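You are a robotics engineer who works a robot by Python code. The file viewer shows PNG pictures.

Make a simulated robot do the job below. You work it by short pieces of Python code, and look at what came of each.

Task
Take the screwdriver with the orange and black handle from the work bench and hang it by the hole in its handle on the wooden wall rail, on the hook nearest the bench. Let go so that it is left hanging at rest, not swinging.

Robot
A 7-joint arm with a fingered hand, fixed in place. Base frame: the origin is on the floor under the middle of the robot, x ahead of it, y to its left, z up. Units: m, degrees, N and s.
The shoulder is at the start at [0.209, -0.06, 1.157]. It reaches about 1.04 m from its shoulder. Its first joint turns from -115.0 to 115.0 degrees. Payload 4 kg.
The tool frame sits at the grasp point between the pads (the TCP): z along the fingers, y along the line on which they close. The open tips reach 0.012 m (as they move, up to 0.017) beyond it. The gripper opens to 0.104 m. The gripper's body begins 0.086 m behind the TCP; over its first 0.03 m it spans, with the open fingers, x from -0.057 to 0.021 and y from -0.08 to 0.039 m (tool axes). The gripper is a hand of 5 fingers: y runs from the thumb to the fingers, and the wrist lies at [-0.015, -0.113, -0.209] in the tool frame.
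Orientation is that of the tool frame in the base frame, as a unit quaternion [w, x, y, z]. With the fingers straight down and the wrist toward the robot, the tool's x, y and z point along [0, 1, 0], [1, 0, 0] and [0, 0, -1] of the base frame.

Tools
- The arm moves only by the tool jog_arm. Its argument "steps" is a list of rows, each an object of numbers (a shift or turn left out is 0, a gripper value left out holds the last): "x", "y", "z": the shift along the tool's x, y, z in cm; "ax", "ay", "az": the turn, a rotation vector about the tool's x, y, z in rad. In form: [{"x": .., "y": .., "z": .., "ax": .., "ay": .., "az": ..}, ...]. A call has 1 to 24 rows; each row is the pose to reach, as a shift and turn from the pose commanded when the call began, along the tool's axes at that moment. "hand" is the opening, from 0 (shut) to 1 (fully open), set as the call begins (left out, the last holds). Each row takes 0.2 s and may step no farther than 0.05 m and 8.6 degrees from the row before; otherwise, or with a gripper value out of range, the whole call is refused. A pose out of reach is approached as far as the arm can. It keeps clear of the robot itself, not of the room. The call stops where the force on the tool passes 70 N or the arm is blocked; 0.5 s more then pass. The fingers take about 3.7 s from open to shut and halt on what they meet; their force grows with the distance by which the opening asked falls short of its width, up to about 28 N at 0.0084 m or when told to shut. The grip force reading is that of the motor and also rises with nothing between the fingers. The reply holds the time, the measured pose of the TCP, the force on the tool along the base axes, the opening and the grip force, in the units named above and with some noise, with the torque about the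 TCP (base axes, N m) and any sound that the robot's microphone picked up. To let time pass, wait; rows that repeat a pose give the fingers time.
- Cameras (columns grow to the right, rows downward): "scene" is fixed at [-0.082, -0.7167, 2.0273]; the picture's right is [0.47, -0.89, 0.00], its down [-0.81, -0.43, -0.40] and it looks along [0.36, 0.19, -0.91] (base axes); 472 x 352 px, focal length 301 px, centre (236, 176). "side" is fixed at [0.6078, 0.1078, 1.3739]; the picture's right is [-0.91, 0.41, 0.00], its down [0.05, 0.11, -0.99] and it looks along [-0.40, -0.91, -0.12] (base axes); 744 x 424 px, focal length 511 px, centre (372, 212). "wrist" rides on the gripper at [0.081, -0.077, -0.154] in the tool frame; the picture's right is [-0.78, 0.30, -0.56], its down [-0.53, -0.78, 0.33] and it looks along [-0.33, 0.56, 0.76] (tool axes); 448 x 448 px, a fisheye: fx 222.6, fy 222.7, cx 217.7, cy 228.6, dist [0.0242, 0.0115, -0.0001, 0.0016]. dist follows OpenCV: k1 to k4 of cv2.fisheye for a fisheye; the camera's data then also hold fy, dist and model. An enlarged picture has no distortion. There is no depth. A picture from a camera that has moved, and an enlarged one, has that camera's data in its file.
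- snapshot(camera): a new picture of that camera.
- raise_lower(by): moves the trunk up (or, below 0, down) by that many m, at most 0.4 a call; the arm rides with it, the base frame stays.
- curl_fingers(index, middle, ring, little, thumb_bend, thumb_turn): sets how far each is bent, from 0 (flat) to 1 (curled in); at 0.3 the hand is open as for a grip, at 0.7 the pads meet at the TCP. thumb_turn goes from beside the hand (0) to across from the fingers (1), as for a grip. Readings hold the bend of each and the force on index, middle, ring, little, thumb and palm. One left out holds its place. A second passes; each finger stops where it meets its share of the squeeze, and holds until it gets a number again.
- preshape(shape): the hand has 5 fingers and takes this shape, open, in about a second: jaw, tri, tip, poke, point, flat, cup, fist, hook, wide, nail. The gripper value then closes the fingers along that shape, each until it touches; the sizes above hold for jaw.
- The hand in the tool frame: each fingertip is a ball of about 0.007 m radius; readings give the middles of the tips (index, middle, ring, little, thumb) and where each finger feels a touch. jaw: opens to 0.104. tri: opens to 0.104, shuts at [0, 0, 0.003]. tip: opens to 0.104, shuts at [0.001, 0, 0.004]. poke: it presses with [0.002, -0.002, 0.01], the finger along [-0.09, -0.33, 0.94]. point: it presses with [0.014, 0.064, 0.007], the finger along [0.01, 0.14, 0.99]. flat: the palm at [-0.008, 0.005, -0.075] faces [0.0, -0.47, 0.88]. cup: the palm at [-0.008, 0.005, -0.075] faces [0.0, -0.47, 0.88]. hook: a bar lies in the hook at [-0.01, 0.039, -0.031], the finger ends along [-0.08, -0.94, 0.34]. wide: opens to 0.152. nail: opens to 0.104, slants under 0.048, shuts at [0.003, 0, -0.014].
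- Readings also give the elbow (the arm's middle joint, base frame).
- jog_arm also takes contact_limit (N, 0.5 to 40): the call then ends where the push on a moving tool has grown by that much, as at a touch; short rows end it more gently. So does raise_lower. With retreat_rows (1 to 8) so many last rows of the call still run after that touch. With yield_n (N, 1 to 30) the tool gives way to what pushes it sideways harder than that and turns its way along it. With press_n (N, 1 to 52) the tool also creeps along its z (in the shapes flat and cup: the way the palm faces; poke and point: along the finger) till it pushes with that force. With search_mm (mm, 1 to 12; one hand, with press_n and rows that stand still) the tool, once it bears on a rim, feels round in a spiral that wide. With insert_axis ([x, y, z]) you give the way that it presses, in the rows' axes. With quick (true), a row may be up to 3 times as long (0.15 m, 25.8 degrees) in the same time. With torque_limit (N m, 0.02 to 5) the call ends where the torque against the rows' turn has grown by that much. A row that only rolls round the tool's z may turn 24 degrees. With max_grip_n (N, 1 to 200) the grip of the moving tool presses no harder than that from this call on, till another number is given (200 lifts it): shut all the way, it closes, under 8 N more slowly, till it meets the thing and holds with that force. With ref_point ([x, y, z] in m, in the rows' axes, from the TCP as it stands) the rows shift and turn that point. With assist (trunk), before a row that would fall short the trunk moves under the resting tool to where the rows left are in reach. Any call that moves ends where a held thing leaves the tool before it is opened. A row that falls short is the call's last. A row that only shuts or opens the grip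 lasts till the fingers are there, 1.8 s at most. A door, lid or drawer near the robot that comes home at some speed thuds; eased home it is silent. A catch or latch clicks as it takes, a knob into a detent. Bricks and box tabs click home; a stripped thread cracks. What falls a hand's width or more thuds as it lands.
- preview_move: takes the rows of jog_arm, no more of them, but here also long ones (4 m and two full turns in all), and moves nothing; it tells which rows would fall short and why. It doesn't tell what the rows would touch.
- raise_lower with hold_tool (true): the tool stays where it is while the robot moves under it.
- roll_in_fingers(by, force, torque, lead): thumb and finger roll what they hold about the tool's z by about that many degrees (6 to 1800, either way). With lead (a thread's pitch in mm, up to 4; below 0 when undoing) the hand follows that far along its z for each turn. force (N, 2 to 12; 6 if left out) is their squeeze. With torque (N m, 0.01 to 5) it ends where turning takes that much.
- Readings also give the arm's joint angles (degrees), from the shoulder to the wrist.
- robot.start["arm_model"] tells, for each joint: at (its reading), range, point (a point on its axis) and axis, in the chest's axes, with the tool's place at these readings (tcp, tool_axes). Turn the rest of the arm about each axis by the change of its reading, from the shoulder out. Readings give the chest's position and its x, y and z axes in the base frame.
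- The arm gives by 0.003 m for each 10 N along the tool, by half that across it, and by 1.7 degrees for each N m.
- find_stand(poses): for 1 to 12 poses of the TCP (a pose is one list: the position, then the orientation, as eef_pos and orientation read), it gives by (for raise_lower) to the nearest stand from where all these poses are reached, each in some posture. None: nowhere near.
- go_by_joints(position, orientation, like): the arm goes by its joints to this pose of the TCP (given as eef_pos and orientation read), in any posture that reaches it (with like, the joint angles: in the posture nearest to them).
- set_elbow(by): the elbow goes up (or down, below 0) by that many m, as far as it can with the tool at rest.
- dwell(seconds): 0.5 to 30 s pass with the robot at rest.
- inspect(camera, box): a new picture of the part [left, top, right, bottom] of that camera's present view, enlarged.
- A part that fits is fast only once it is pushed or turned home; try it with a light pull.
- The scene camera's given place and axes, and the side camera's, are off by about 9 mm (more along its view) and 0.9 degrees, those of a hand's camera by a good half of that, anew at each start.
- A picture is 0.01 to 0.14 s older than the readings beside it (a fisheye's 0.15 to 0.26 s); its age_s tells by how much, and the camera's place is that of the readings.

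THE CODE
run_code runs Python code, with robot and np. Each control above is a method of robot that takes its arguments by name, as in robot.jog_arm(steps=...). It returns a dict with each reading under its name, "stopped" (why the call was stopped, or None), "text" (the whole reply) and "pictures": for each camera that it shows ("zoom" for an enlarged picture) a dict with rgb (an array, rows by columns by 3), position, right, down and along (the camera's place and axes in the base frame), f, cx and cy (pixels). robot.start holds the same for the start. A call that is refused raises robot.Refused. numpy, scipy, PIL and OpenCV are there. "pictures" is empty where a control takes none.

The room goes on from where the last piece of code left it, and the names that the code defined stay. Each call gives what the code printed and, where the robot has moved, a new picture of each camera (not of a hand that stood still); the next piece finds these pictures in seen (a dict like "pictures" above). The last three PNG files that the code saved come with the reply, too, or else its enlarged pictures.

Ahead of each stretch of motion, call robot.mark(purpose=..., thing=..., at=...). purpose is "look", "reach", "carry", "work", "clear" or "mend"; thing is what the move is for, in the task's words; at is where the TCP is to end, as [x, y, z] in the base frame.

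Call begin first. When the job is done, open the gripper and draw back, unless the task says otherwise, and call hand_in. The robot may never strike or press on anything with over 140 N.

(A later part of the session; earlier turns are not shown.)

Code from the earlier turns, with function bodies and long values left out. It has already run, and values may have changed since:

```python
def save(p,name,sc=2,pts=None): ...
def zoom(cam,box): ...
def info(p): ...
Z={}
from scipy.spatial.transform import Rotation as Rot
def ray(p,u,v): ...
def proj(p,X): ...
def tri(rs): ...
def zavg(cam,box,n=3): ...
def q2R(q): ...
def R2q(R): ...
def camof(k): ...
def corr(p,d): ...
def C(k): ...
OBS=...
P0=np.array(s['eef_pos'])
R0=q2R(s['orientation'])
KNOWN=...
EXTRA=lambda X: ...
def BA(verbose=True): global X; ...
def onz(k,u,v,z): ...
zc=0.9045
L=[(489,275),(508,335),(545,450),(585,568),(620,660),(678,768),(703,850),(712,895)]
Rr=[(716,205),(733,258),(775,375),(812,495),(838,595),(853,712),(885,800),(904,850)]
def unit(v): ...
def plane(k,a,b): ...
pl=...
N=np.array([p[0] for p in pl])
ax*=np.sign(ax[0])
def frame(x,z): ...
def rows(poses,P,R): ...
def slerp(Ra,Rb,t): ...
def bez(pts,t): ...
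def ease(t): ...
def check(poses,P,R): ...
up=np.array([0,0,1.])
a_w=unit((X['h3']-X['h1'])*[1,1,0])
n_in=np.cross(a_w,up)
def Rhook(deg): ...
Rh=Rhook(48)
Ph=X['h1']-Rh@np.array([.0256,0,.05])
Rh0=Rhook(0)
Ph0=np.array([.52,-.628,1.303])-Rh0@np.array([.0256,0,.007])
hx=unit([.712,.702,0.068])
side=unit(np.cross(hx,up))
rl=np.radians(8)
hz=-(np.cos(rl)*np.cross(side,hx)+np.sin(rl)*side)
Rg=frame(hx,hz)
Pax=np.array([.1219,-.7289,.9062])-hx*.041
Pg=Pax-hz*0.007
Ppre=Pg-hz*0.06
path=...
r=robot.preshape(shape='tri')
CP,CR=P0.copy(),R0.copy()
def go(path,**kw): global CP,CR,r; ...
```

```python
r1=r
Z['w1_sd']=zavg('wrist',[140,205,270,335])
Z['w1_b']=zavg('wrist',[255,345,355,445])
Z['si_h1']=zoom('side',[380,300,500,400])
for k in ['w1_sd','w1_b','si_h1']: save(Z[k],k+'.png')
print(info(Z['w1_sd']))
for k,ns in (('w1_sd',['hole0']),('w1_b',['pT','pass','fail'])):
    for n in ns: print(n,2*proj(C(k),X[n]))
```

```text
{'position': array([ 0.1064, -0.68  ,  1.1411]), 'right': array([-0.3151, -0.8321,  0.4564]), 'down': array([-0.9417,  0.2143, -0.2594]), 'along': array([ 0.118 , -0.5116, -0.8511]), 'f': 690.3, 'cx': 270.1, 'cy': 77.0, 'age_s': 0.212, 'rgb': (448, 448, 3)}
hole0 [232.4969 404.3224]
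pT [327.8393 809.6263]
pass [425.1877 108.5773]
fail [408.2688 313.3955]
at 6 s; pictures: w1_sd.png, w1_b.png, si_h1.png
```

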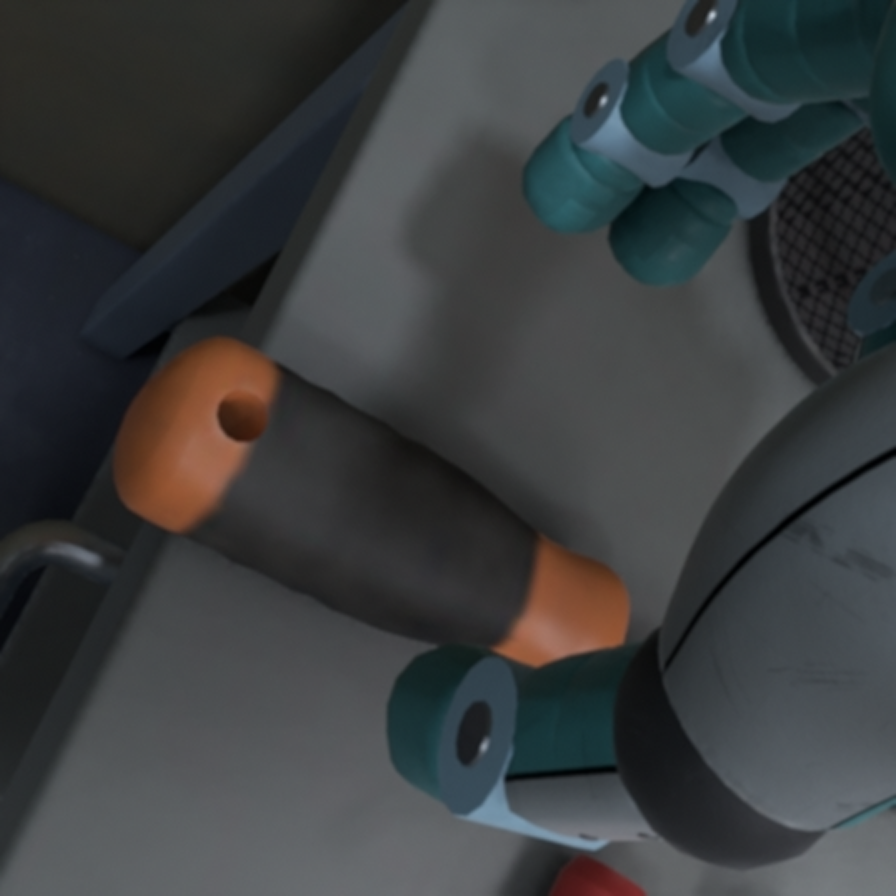

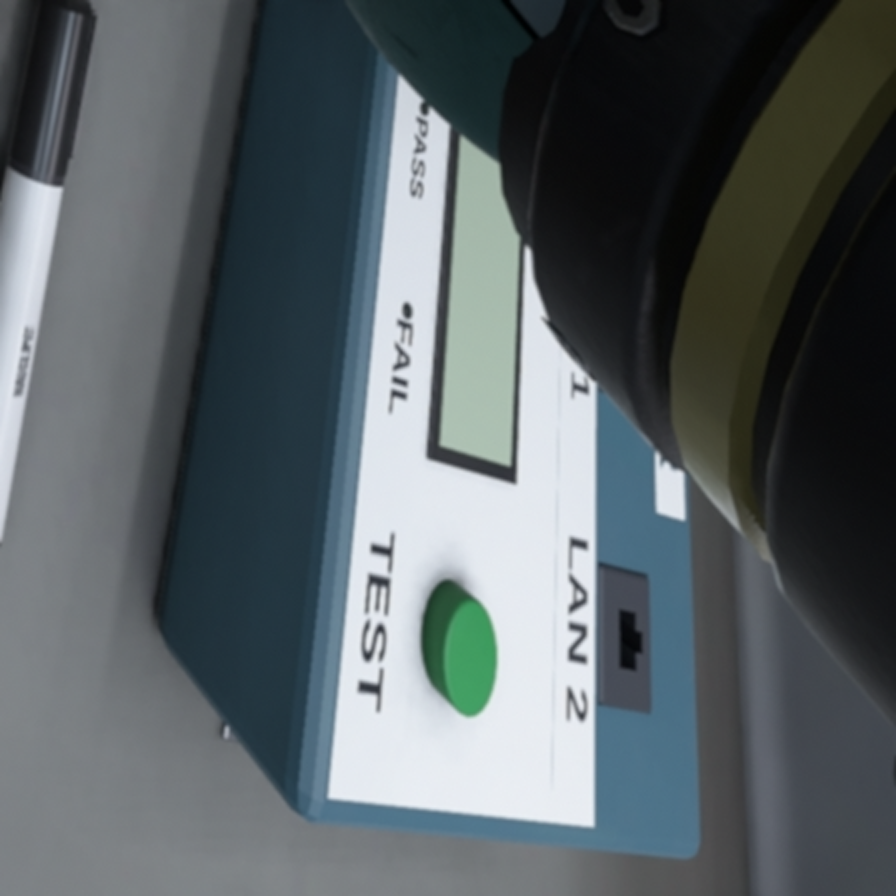

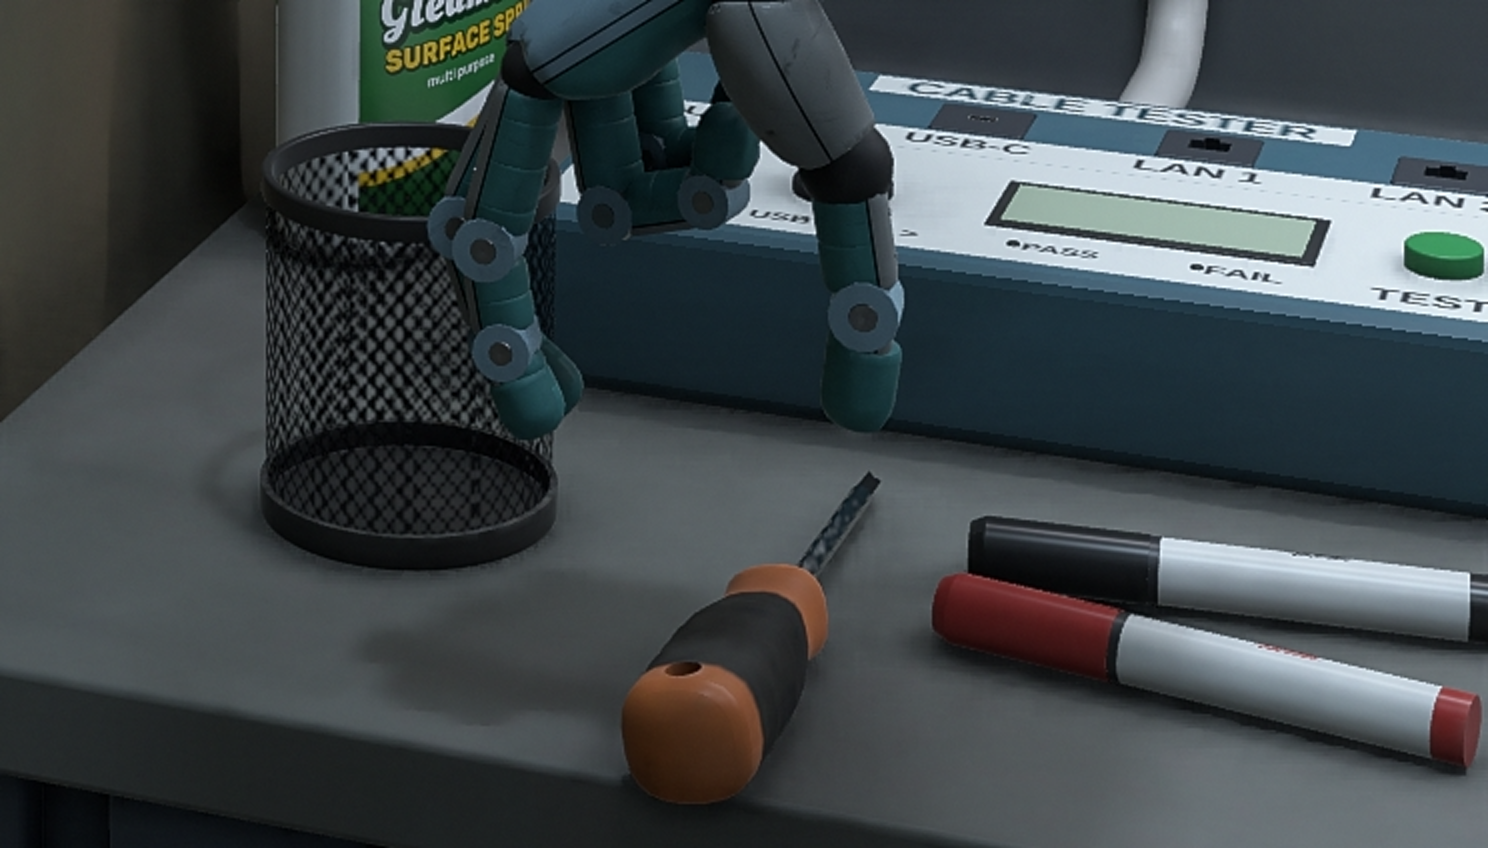

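```python
OBS['hole0'].append(('w1_sd',243.5,415))
OBS['pT'].append(('w1_b',328,799));OBS['fail'].append(('w1_b',407,311))
OBS['thIP1']=[('w1_sd',474,733),('si_h1',862,317)]
OBS['iDIP1']=[('w1_sd',596,101),('si_h1',500,353)]
OBS['iPIP1']=[('w1_sd',701,17),('si_h1',483,251)]
P1=np.array(r1['eef_pos']);R1=q2R(r1['orientation']);ft=np.array(r1['fingertips'])
KNOWN+=[('si_h1',858,403,P1+R1@ft[4],.002),('si_h1',533,409,P1+R1@ft[0],.002),('w1_sd',567,186,P1+R1@ft[0],.002),('w1_sd',655,240,P1+R1@ft[1],.002)]
BA()
pl=[plane('sc_b2',(352/2,100/2),(427/2,325/2)),plane('si_b2',(396/2,722/2),(461/2,634/2)),plane('w0_sd',(416/2,415/2),(497/2,675/2))]
N=np.array([p[0] for p in pl]);ax=np.linalg.svd(N)[2][2];ax*=np.sign(ax[0]);print('axis',ax,np.linalg.svd(N)[1])
for t in [(-.0218,-.871,.894),(.0486,-.7994,.9),X['hole0']]:
    print(np.linalg.lstsq(np.r_[N,[ax]],np.r_[[p[1] for p in pl],ax@t],rcond=None)[0])
print(Rg.T@(X['hole0']-Pg))
```

```text
h1 [ 0.492  -0.5995  1.3176] [('sc_hk', [-0.3, 0.3]), ('si_hk', [-0.3, 0.1]), ('w0_hk', [-0.0, 0.3])]
h2 [ 0.5967 -0.4938  1.3176] [('sc_rail2', [0.0, -0.1]), ('si_rail2', [0.0, 0.1]), ('w0_rail2', [0.1, 0.0])]
h3 [ 0.7015 -0.3881  1.3174] [('sc_rail2', [-0.1, -0.2]), ('si_rail2', [0.0, -0.1]), ('w0_rail2', [0.4, -0.2])]
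railtop [ 0.501  -0.7128  1.3288] [('sc_hk', [0.3, -0.2]), ('si_hk', [0.3, 0.1]), ('w0_hk', [-0.3, -0.5])]
railbot [ 0.5009 -0.7127  1.2714] [('sc_hk', [-0.2, 0.4]), ('si_hk', [-0.2, -0.1]), ('w0_hk', [0.2, -0.4])]
key [-0.0949 -0.6176  0.8893] [('w0_b1', [-0.1, -0.1]), ('sc_b1', [-0.1, 0.1]), ('si_b1', [-0.1, -0.0])]
led [-0.2919 -0.5673  0.8997] [('w0_b1', [-0.1, 0.4]), ('sc_b1', [-0.3, -0.2]), ('si_b1', [-0.4, 0.2])]
pT [-0.1829 -0.7867  0.9394] [('w0_b2', [-0.2, -0.3]), ('sc_b2', [0.3, 0.4]), ('si_b2', [0.2, -0.6]), ('w1_b', [-0.6, -0.1])]
pass [-0.0876 -0.8994  0.9387] [('w0_b2', [0.3, 0.0]), ('sc_b2', [-0.3, 0.1]), ('si_b2', [-0.2, 0.0])]
fail [-0.1241 -0.8628  0.9394] [('w0_b2', [0.3, -0.0]), ('sc_b2', [-0.1, 0.2]), ('si_b2', [-0.1, -0.3]), ('w1_b', [-0.4, 0.1])]
pP [ 0.0186 -0.9868  0.9393] [('w0_b2', [-0.2, 0.7]), ('sc_b2', [0.2, -0.4])]
swO [-0.0228 -0.9896  0.9425] [('w0_b2', [0.1, 0.3]), ('sc_b2', [-0.0, -0.1]), ('si_b2', [-0.1, 0.1])]
phone [-0.2748 -0.7196  0.894 ] [('w0_b1', [0.4, -0.1]), ('si_b1', [0.2, 0.0])]
thIP0 [ 0.0494 -0.4328  1.4035] [('w0_h', [0.5, -0.2]), ('si_h0', [0.4, 0.2])]
iPIP0 [ 0.146  -0.426   1.4203] [('w0_h', [-0.5, 0.2]), ('si_h0', [-0.2, -0.3])]
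iDIP0 [ 0.1544 -0.428   1.3966] [('w0_h', [-0.1, 0.0]), ('si_h0', [-0.0, -0.0])]
hole0 [ 0.1105 -0.742   0.9148] [('sc_hole', [0.3, -0.2]), ('si_sd', [-0.2, -0.0]), ('w1_sd', [-0.1, 0.6])]
thIP1 [ 0.0699 -0.7318  0.9986] [('w1_sd', [-0.0, 0.1]), ('si_h1', [-0.2, 0.0])]
iDIP1 [ 0.1368 -0.7859  0.9802] [('w1_sd', [0.2, -0.4]), ('si_h1', [0.5, 0.3])]
iPIP1 [ 0.14   -0.7893  1.0049] [('w1_sd', [0.2, -0.3]), ('si_h1', [0.4, 0.3])]
si_h0 [-0.0009 -0.0001]
si_h0 [ 0.0002 -0.0001]
si_h0 [ 0.0014 -0.0015]
sc_h0 [ 0.0014 -0.0046]
w0_h [0.0009 0.0004]
si_h1 [-0.0017  0.001 ]
si_h1 [-0.0007  0.0019]
w1_sd [ 0.0001 -0.    ]
w1_sd [-0.0002 -0.0011]
{'sc': array([-0.0034,  0.0047, -0.0035, -0.0055, -0.0155, -0.0014]), 'si': array([ 0.0007,  0.0042,  0.003 , -0.0007, -0.0139, -0.0054]), 'w': array([-0.0024, -0.0027, -0.0048, -0.0042, -0.0035,  0.0074])} 19.07413336291832
sd [0.002  0.0015 0.0011 0.0014 0.0022 0.0022 0.0022 0.001  0.0015 0.0008 0.0023 0.0016 0.0008 0.0007 0.0009 0.0011 0.0018 0.002  0.0009 0.0014 0.001 ] [0.0008 0.0009 0.001 ]
axis [0.7025 0.7081 0.0717] [1.7033 0.3142 0.0084]
[-0.0219 -0.8703  0.888 ]
[ 0.0487 -0.799   0.8952]
[ 0.1086 -0.7387  0.9013]
[ 0.0243 -0.0001 -0.0029]
at 6 s; pictures: none, as the robot has not moved
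```

```python
rl=np.radians(7)
hz=-(np.cos(rl)*np.cross(side,hx)+np.sin(rl)*side)
Rg=frame(hx,hz)
Pg=X['hole0']-Rg@np.array([0.026,0.0005,-0.0112])
off=P1-CP
tgt=Pg-off;print(Pg,tgt)
robot.mark(purpose='reach',thing='screwdriver with the orange and black handle',at=[float(v) for v in Pg])
def line(P,R,n): return [(CP+(P-CP)*ease(t),slerp(CR,R,ease(t))) for t in np.arange(1,n+1)/n]
go(line(tgt,Rg,7),hand=0.45)
if np.linalg.norm(r['contact_force'])<4:
    go([(CP,CR)]*2,hand=0.0)
    save(zoom('side',[380,320,500,410]),'a.png');Z['w2_sd']=zoom('wrist',[130,205,260,335]);save(Z['w2_sd'],'b.png')
```

```text
[ 0.0912 -0.7583  0.902 ] [ 0.0918 -0.7584  0.9005]
clock: 8.2
eef_pos: [0.0943, -0.7607, 0.9136]
orientation: [-0.049, 0.922, 0.385, 0.009]
contact_force: [1.1, 5.5, 26.6]
ft_torque: [-1.0, -0.64, 0.21]
width: 0.0466
grasp_force: 0.0
shape: tri
bend: [0.52, 0.55, 0.95, 0.96, 0.52, 1.0]
finger forces: [0.2, 27.6, 0.0, 0.0, 0.1, 0.0]
fingertips: [[0.0094, 0.0296, 0.0032], [-0.0072, 0.0275, 0.0032], [-0.0249, -0.0069, -0.055], [-0.0362, -0.0081, -0.0617], [0.0004, -0.0306, 0.0023]]
touch: [-, [-0.0099, 0.0426, -0.0015], -, -, -]
joint angles: [88.3, 62.2, -34.5, 75.0, 75.8, 60.8, -105.8]
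elbow: [0.2014, -0.4485, 1.3268]
joints allow a turn about the tool's z of: [180.0, -60.0]
trunk travel left (down, up): [-0.692, 0.218]
chest position: [0.2095, -0.0001, 1.1555]
chest axes: [[1.0, 0.0, -0.0003], [0.0, 1.0, 0.0002], [0.0003, -0.0002, 1.0]]
stopped None err [ 0.0025 -0.0023  0.0131] [-2.1743 -0.8366 -0.5187]
at 8 s; pictures: scene, wrist, side
```

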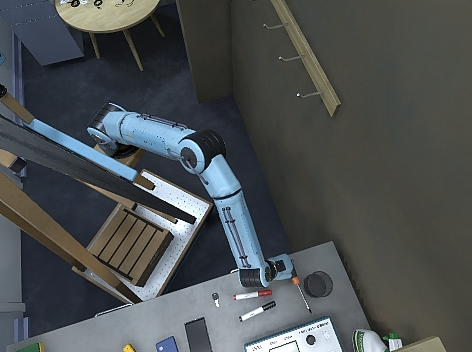

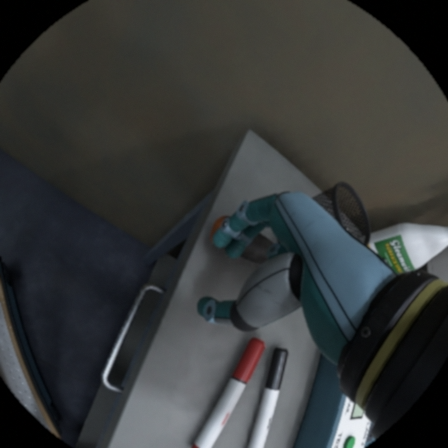

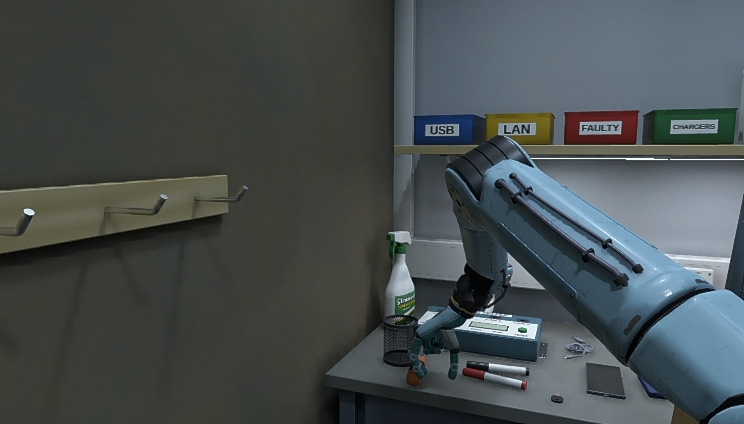

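```python
Z['si_2']=zoom('side',[370,320,490,410]);save(Z['si_2'],'a.png')
Z['w2_sd']=zoom('wrist',[180,180,320,320]);save(Z['w2_sd'],'b.png')
Z['sc_2']=zoom('scene',[260,240,345,320]);save(Z['sc_2'],'c.png')
```

```text
at 8 s; pictures: a.png, b.png, c.png
```

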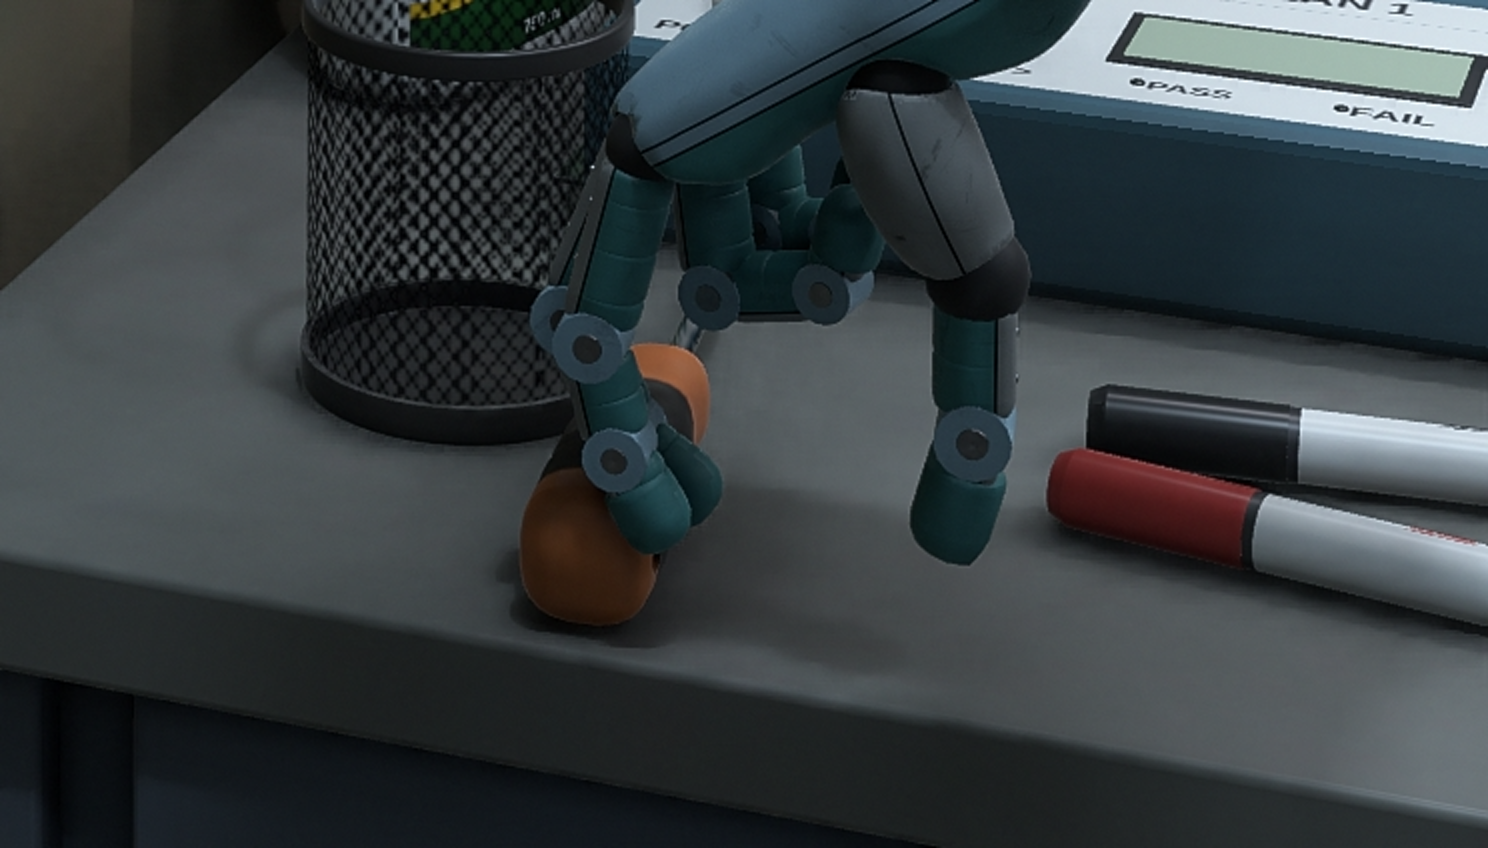

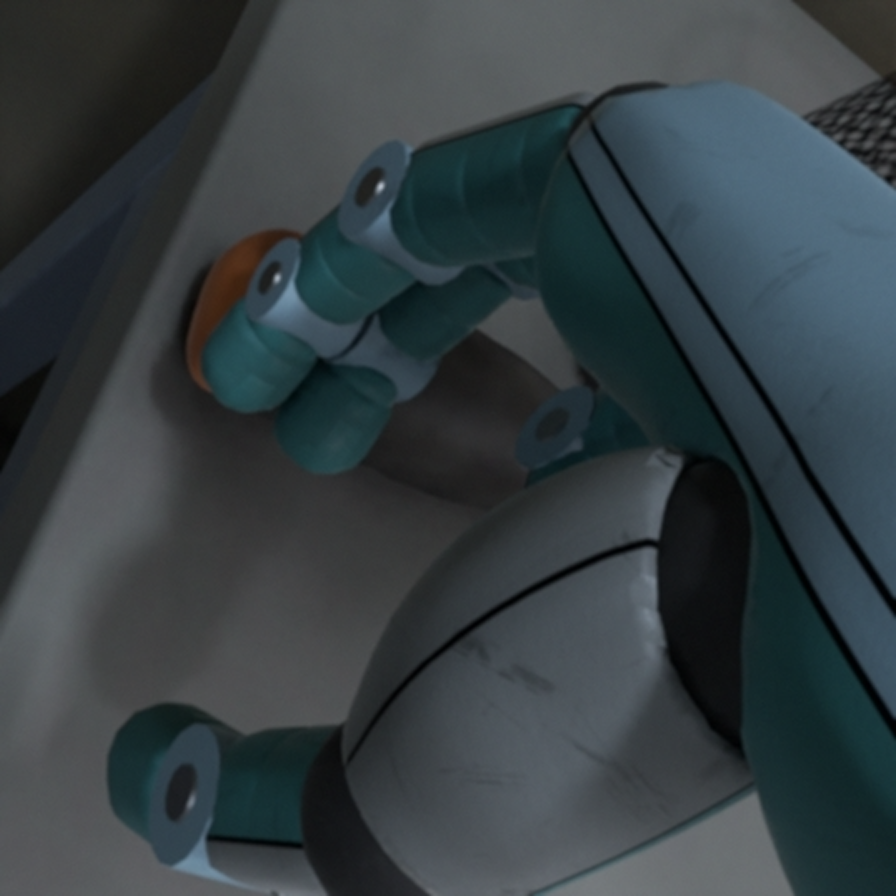

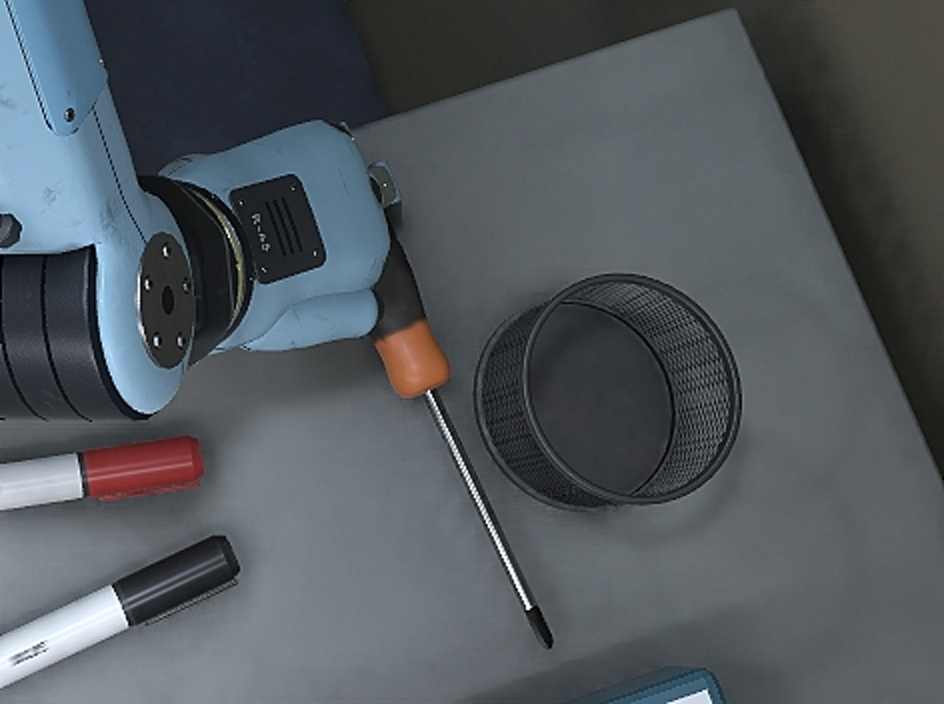

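```python
Pm=np.array(r['eef_pos']);Rm=q2R(r['orientation'])
def graspR(hx,deg):
    sd=unit(np.cross(hx,up));t=np.radians(deg)
    return frame(hx,-(np.cos(t)*np.cross(sd,hx)+np.sin(t)*sd))
tp=onz('sc_2',550/2,647/2,.8875);nk=onz('sc_2',427/2,389/2,.895);print(tp,nk,unit(nk-tp))
Rn=graspR(unit(nk-tp),-8)
Pn=Pm+np.array([0.004,-0.012,.048])
robot.mark(purpose='mend',thing='screwdriver with the orange and black handle',at=[float(v) for v in Pn])
path=[(CP+(Pm-CP)*t,slerp(CR,Rm,t)) for t in (.2,.55,1.)]
path+=[(bez([Pm,Pm+up*.03,Pn],t),slerp(Rm,Rn,ease(t))) for t in (.13,.32,.55,.77,.93,1.)]
print(check(path,CP,CR))
go(path);r3=r
Z['si_3']=zavg('side',[380,335,470,400]);save(Z['si_3'],'a.png')
Z['w3_sd']=zavg('wrist',[160,185,290,315]);save(Z['w3_sd'],'b.png')
Z['sc_3']=zavg('scene',[260,240,345,320]);save(Z['sc_3'],'c.png')
```

```text
[ 0.009  -0.9403  0.8875] [ 0.0728 -0.859   0.895 ] [0.6156 0.7847 0.0724]
(np.float64(0.011676431091733639), np.float64(4.690632102882791))
clock: 10.5
eef_pos: [0.0985, -0.7725, 0.9615]
orientation: [0.046, 0.897, 0.434, 0.063]
contact_force: [0.1, 0.0, -0.5]
ft_torque: [-0.02, 0.01, 0.01]
width: 0.0472
grasp_force: 0.1
shape: tri
bend: [0.52, 0.52, 0.95, 0.96, 0.52, 1.0]
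finger forces: [0.0, 0.1, 0.0, 0.0, 0.0, 0.0]
fingertips: [[0.0087, 0.0314, 0.0042], [-0.0089, 0.0305, 0.0035], [-0.0249, -0.0069, -0.055], [-0.0362, -0.0081, -0.0617], [0.0004, -0.0306, 0.0023]]
joint angles: [94.9, 59.3, -28.4, 73.3, 79.2, 69.0, -113.6]
elbow: [0.1584, -0.4421, 1.3423]
joints allow a turn about the tool's z of: [200.0, -60.0]
trunk travel left (down, up): [-0.692, 0.218]
chest position: [0.2092, -0.0015, 1.156]
chest axes: [[1.0, 0.0, -0.0003], [0.0, 1.0, 0.0015], [0.0003, -0.0015, 1.0]]
stopped None err [ 0.0002  0.0002 -0.0001] [ 0.0881  0.0504 -0.0387]
at 10 s; pictures: scene, wrist, side, a.png, b.png, c.png
```

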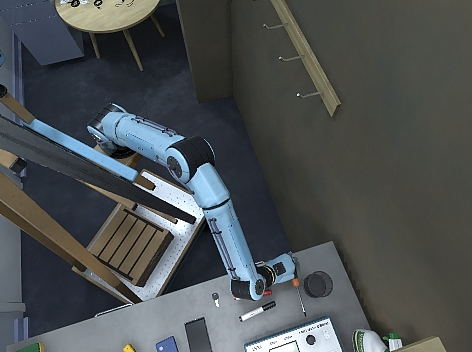

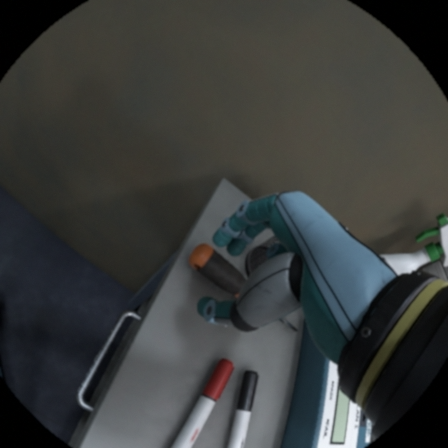

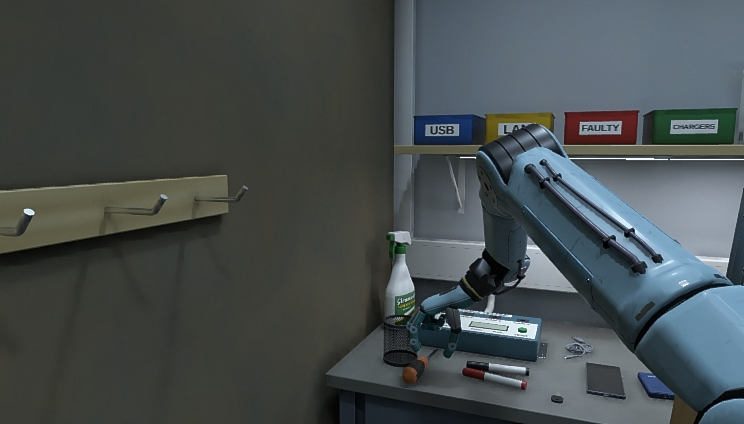

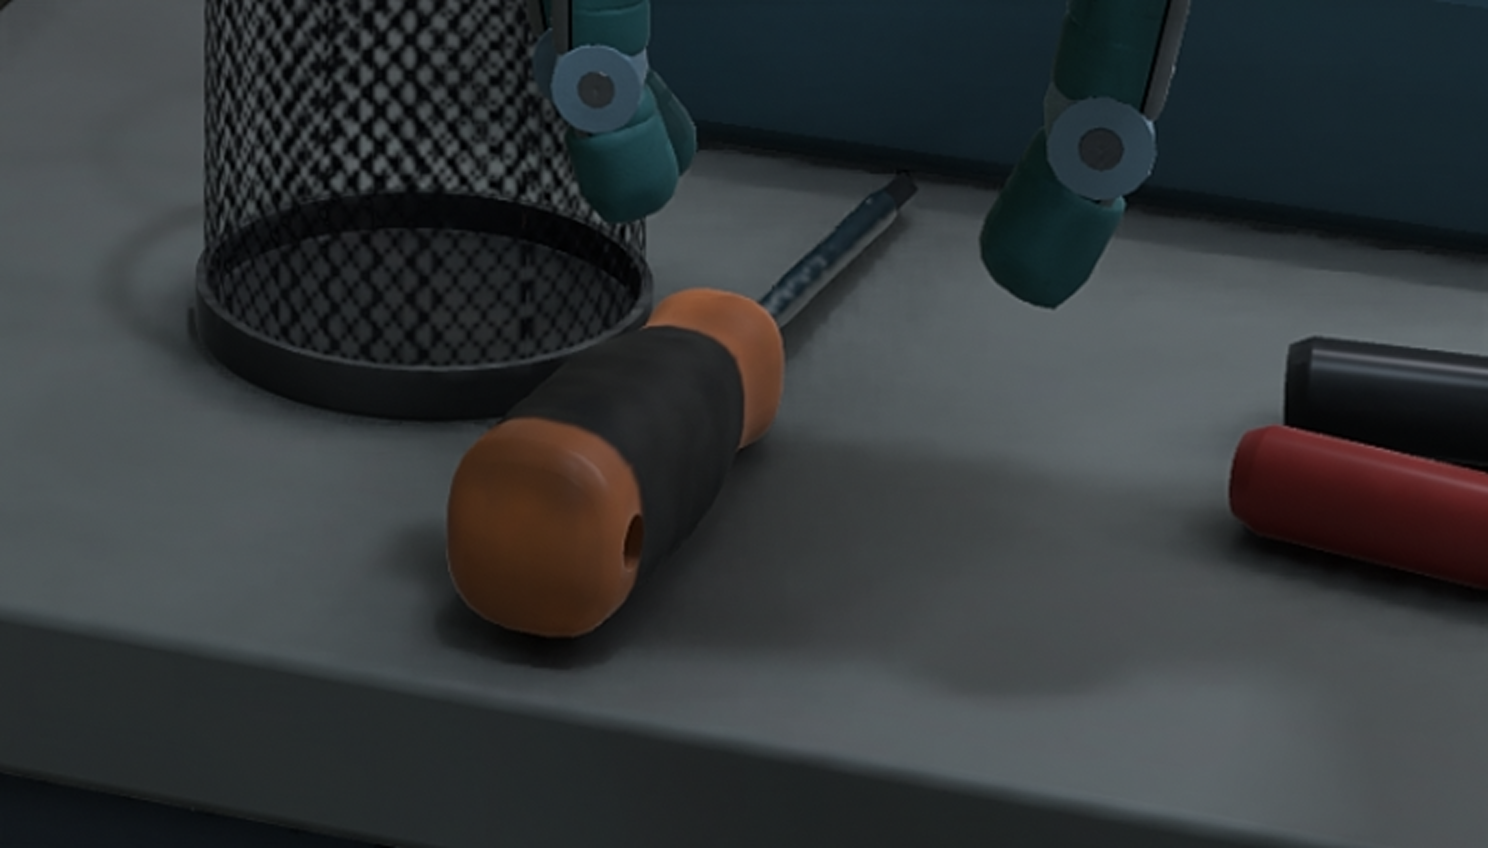

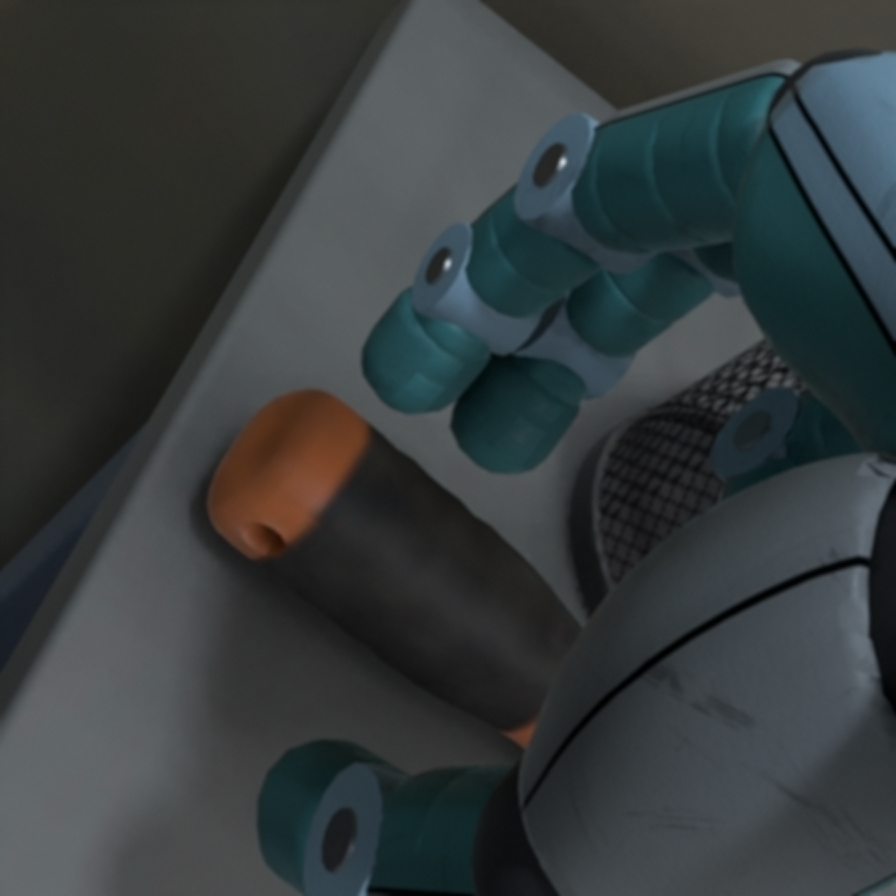

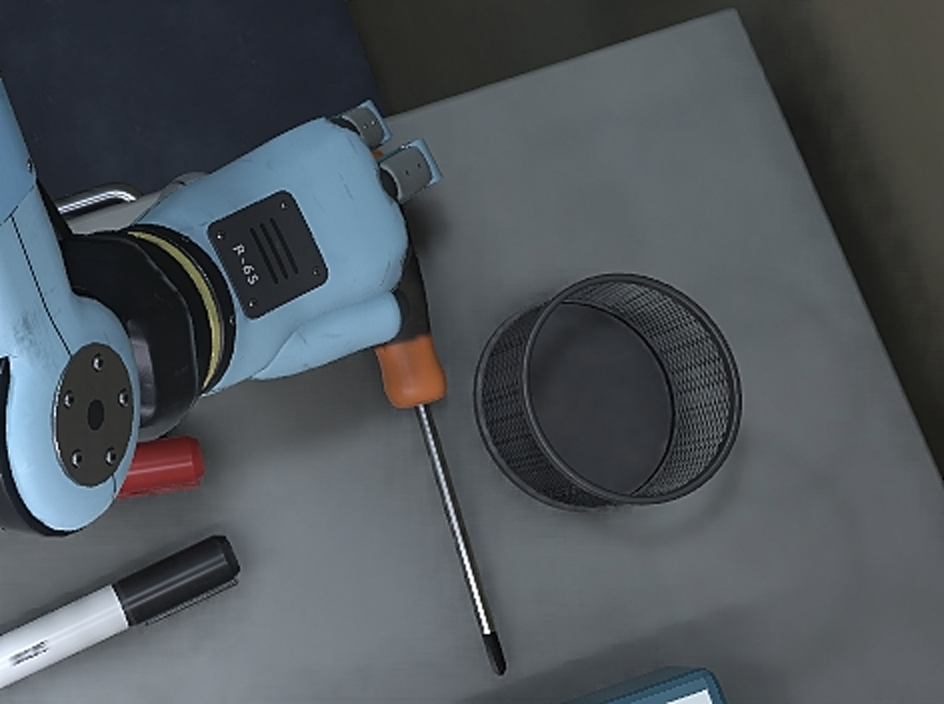

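```python
H3,e=tri([ray(C('si_3'),633/2,541/2),ray(C('w3_sd'),263/2,539/2)]);print('hole',H3,e)
T3,e=tri([ray(C('si_3'),908/2,182/2),ray(C('sc_3'),502/2,673/2)]);print('tip',T3,e)
pl=[plane('sc_3',(421.5/2,405/2),(489/2,632/2)),plane('si_3',(771/2,313/2),(885/2,203/2))]
N=np.array([p[0] for p in pl]);ax=unit(np.cross(*N));ax*=np.sign(ax[0]);print('axis',ax)
A3=np.linalg.solve(np.r_[N,[ax]],np.r_[[p[1] for p in pl],ax@H3]);print(A3,A3-H3,np.linalg.norm(A3-H3))
cupb=onz('sc_3',581/2,402/2,.889);print('cup base',cupb,np.linalg.norm(onz('sc_3',474/2,402/2,.889)-cupb))
cupt,e=tri([ray(C('sc_3'),631/2,389/2),ray(C('si_h1'),412/2,177/2)]);print('cup top',cupt,e,np.linalg.norm(onz('sc_3',519/2,389/2,cupt[2])-cupt))
P3=np.array(r3['eef_pos']);R3=q2R(r3['orientation'])
# outline of the hand's little-finger corner, in the tool frame, for some depths
for uv in [(400,330),(392,295),(408,240),(441,178),(255,380)]:
    o,d=ray(C('sc_3'),uv[0]/2,uv[1]/2);o=R3.T@(o-P3);d=R3.T@d
    print(uv,[ (o+d*(zz-o[2])/d[2]).round(4) for zz in (-.035,-.075,-.12)])
for roll in (-9,-13):
  for xh in (.032,):
    Rg=graspR(ax,roll);Pg=A3-Rg@np.array([xh,0,.0045]);print(roll,Pg,'cup top in tool',Rg.T@(cupt-Pg),'thumb z',(Pg+Rg@[0,-.031,.0023])[2]-.007)
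def RhookY(deg,phi=0):
    t=np.radians(deg);y=n_in*np.cos(t)-up*np.sin(t);x=unit(up-y*(y@up))
    return np.c_[x,y,np.cross(x,y)]@Rot.from_rotvec([-np.radians(phi),0,0]).as_matrix()
a_w=unit((X['h3']-X['h1'])*[1,1,0]);n_in=np.cross(a_w,up)
Rh=RhookY(48);Ph=X['h1']-Rh@np.array([.032,.045,.004])
Rh0=RhookY(0);Ph0=np.array([.517,-.624,1.300])-Rh0@np.array([.032,0,.004])
print(robot.preview_move(steps=rows([(Pg,Rg),(Pg+up*.12,Rg),(Ph,Rh),(Ph+Rh[:,1]*.05,Rh),(Ph0,Rh0),(Ph0-Rh0[:,2]*.1,Rh0)],CP,CR))['text'])
```

```text
hole [ 0.122  -0.7901  0.9017] [0.0006 0.0006]
tip [-0.0088 -0.9268  0.8899] [0.0004 0.0004]
axis [0.7419 0.668  0.058 ]
[ 0.1315 -0.8006  0.9004] [ 0.0095 -0.0105 -0.0012] 0.014189666555008208
cup base [ 0.0983 -0.9164  0.889 ] 0.04307976929033805
cup top [ 0.0967 -0.9155  0.9777] [0.0001 0.0001] 0.04156988732593499
(400, 330) [array([-0.058 ,  0.0199, -0.035 ]), array([-0.0556,  0.0179, -0.075 ]), array([-0.0528,  0.0157, -0.12  ])]
(392, 295) [array([-0.0458,  0.0229, -0.035 ]), array([-0.0438,  0.0207, -0.075 ]), array([-0.0416,  0.0183, -0.12  ])]
(408, 240) [array([-0.0308,  0.0371, -0.035 ]), array([-0.0293,  0.0345, -0.075 ]), array([-0.0277,  0.0315, -0.12  ])]
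(441, 178) [array([-0.0158,  0.0585, -0.035 ]), array([-0.015,  0.055, -0.075]), array([-0.014 ,  0.0511, -0.12  ])]
(255, 380) [array([-0.0524, -0.0366, -0.035 ]), array([-0.0502, -0.0365, -0.075 ]), array([-0.0476, -0.0363, -0.12  ])]
-9 [ 0.1071 -0.8216  0.903 ] cup top in tool [-0.0661  0.0743 -0.0679] thumb z 0.8889202443448261
-13 [ 0.1069 -0.8214  0.903 ] cup top in tool [-0.0661  0.0792 -0.0625] thumb z 0.8867705574788259
every row is in reach
fingertips at the last pose, as now bent (base frame): [[0.468, -0.716, 1.278], [0.468, -0.716, 1.26], [0.4, -0.732, 1.244], [0.394, -0.736, 1.233], [0.423, -0.674, 1.269]]
at 10 s; pictures: scene, wrist, side
```

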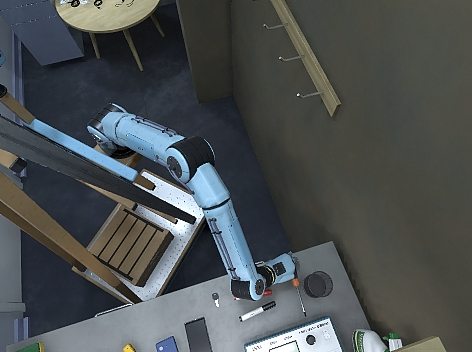

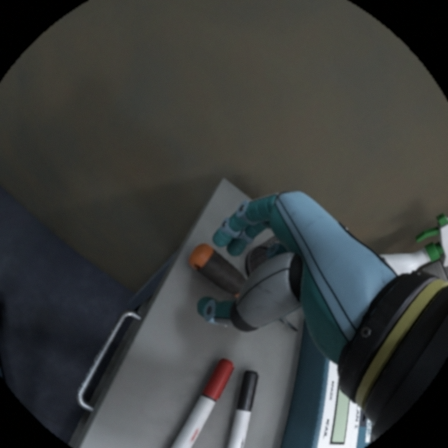

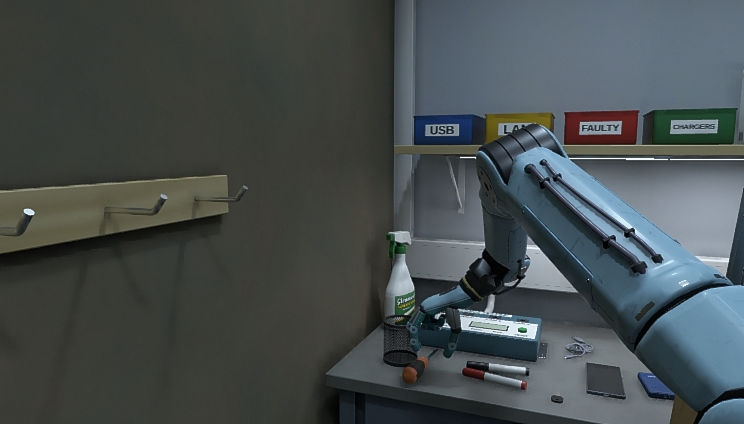

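```python
for i in range(3):
    q=robot.snapshot(camera='wrist');p=q['pictures']['wrist'];print({k:v for k,v in q.items() if k!='pictures'},repr(p['position'].tolist()),p['along'].tolist())
Z['w3_b']=zavg('wrist',[280,350,376,446]);save(Z['w3_b'],'a.png',pts=[proj(C('w3_b'),X[n])-.5 for n in ['fail','pT']])
Z['w3_c']=zavg('wrist',[180,225,240,285]);save(Z['w3_c'],'b.png')
Z['sc_h3']=zavg('scene',[262,248,312,286]);save(Z['sc_h3'],'c.png')
```

```text
{'stopped': None, 'text': 'taken', 'taken': ''} [0.065, -0.6579, 1.1107] [0.3426, -0.6261, -0.7004]
{'stopped': None, 'text': 'taken', 'taken': ''} [0.065, -0.6579, 1.1107] [0.3426, -0.6261, -0.7004]
{'stopped': None, 'text': 'taken', 'taken': ''} [0.065, -0.6579, 1.1107] [0.3426, -0.6261, -0.7004]
at 10 s; pictures: a.png, b.png, c.png
```

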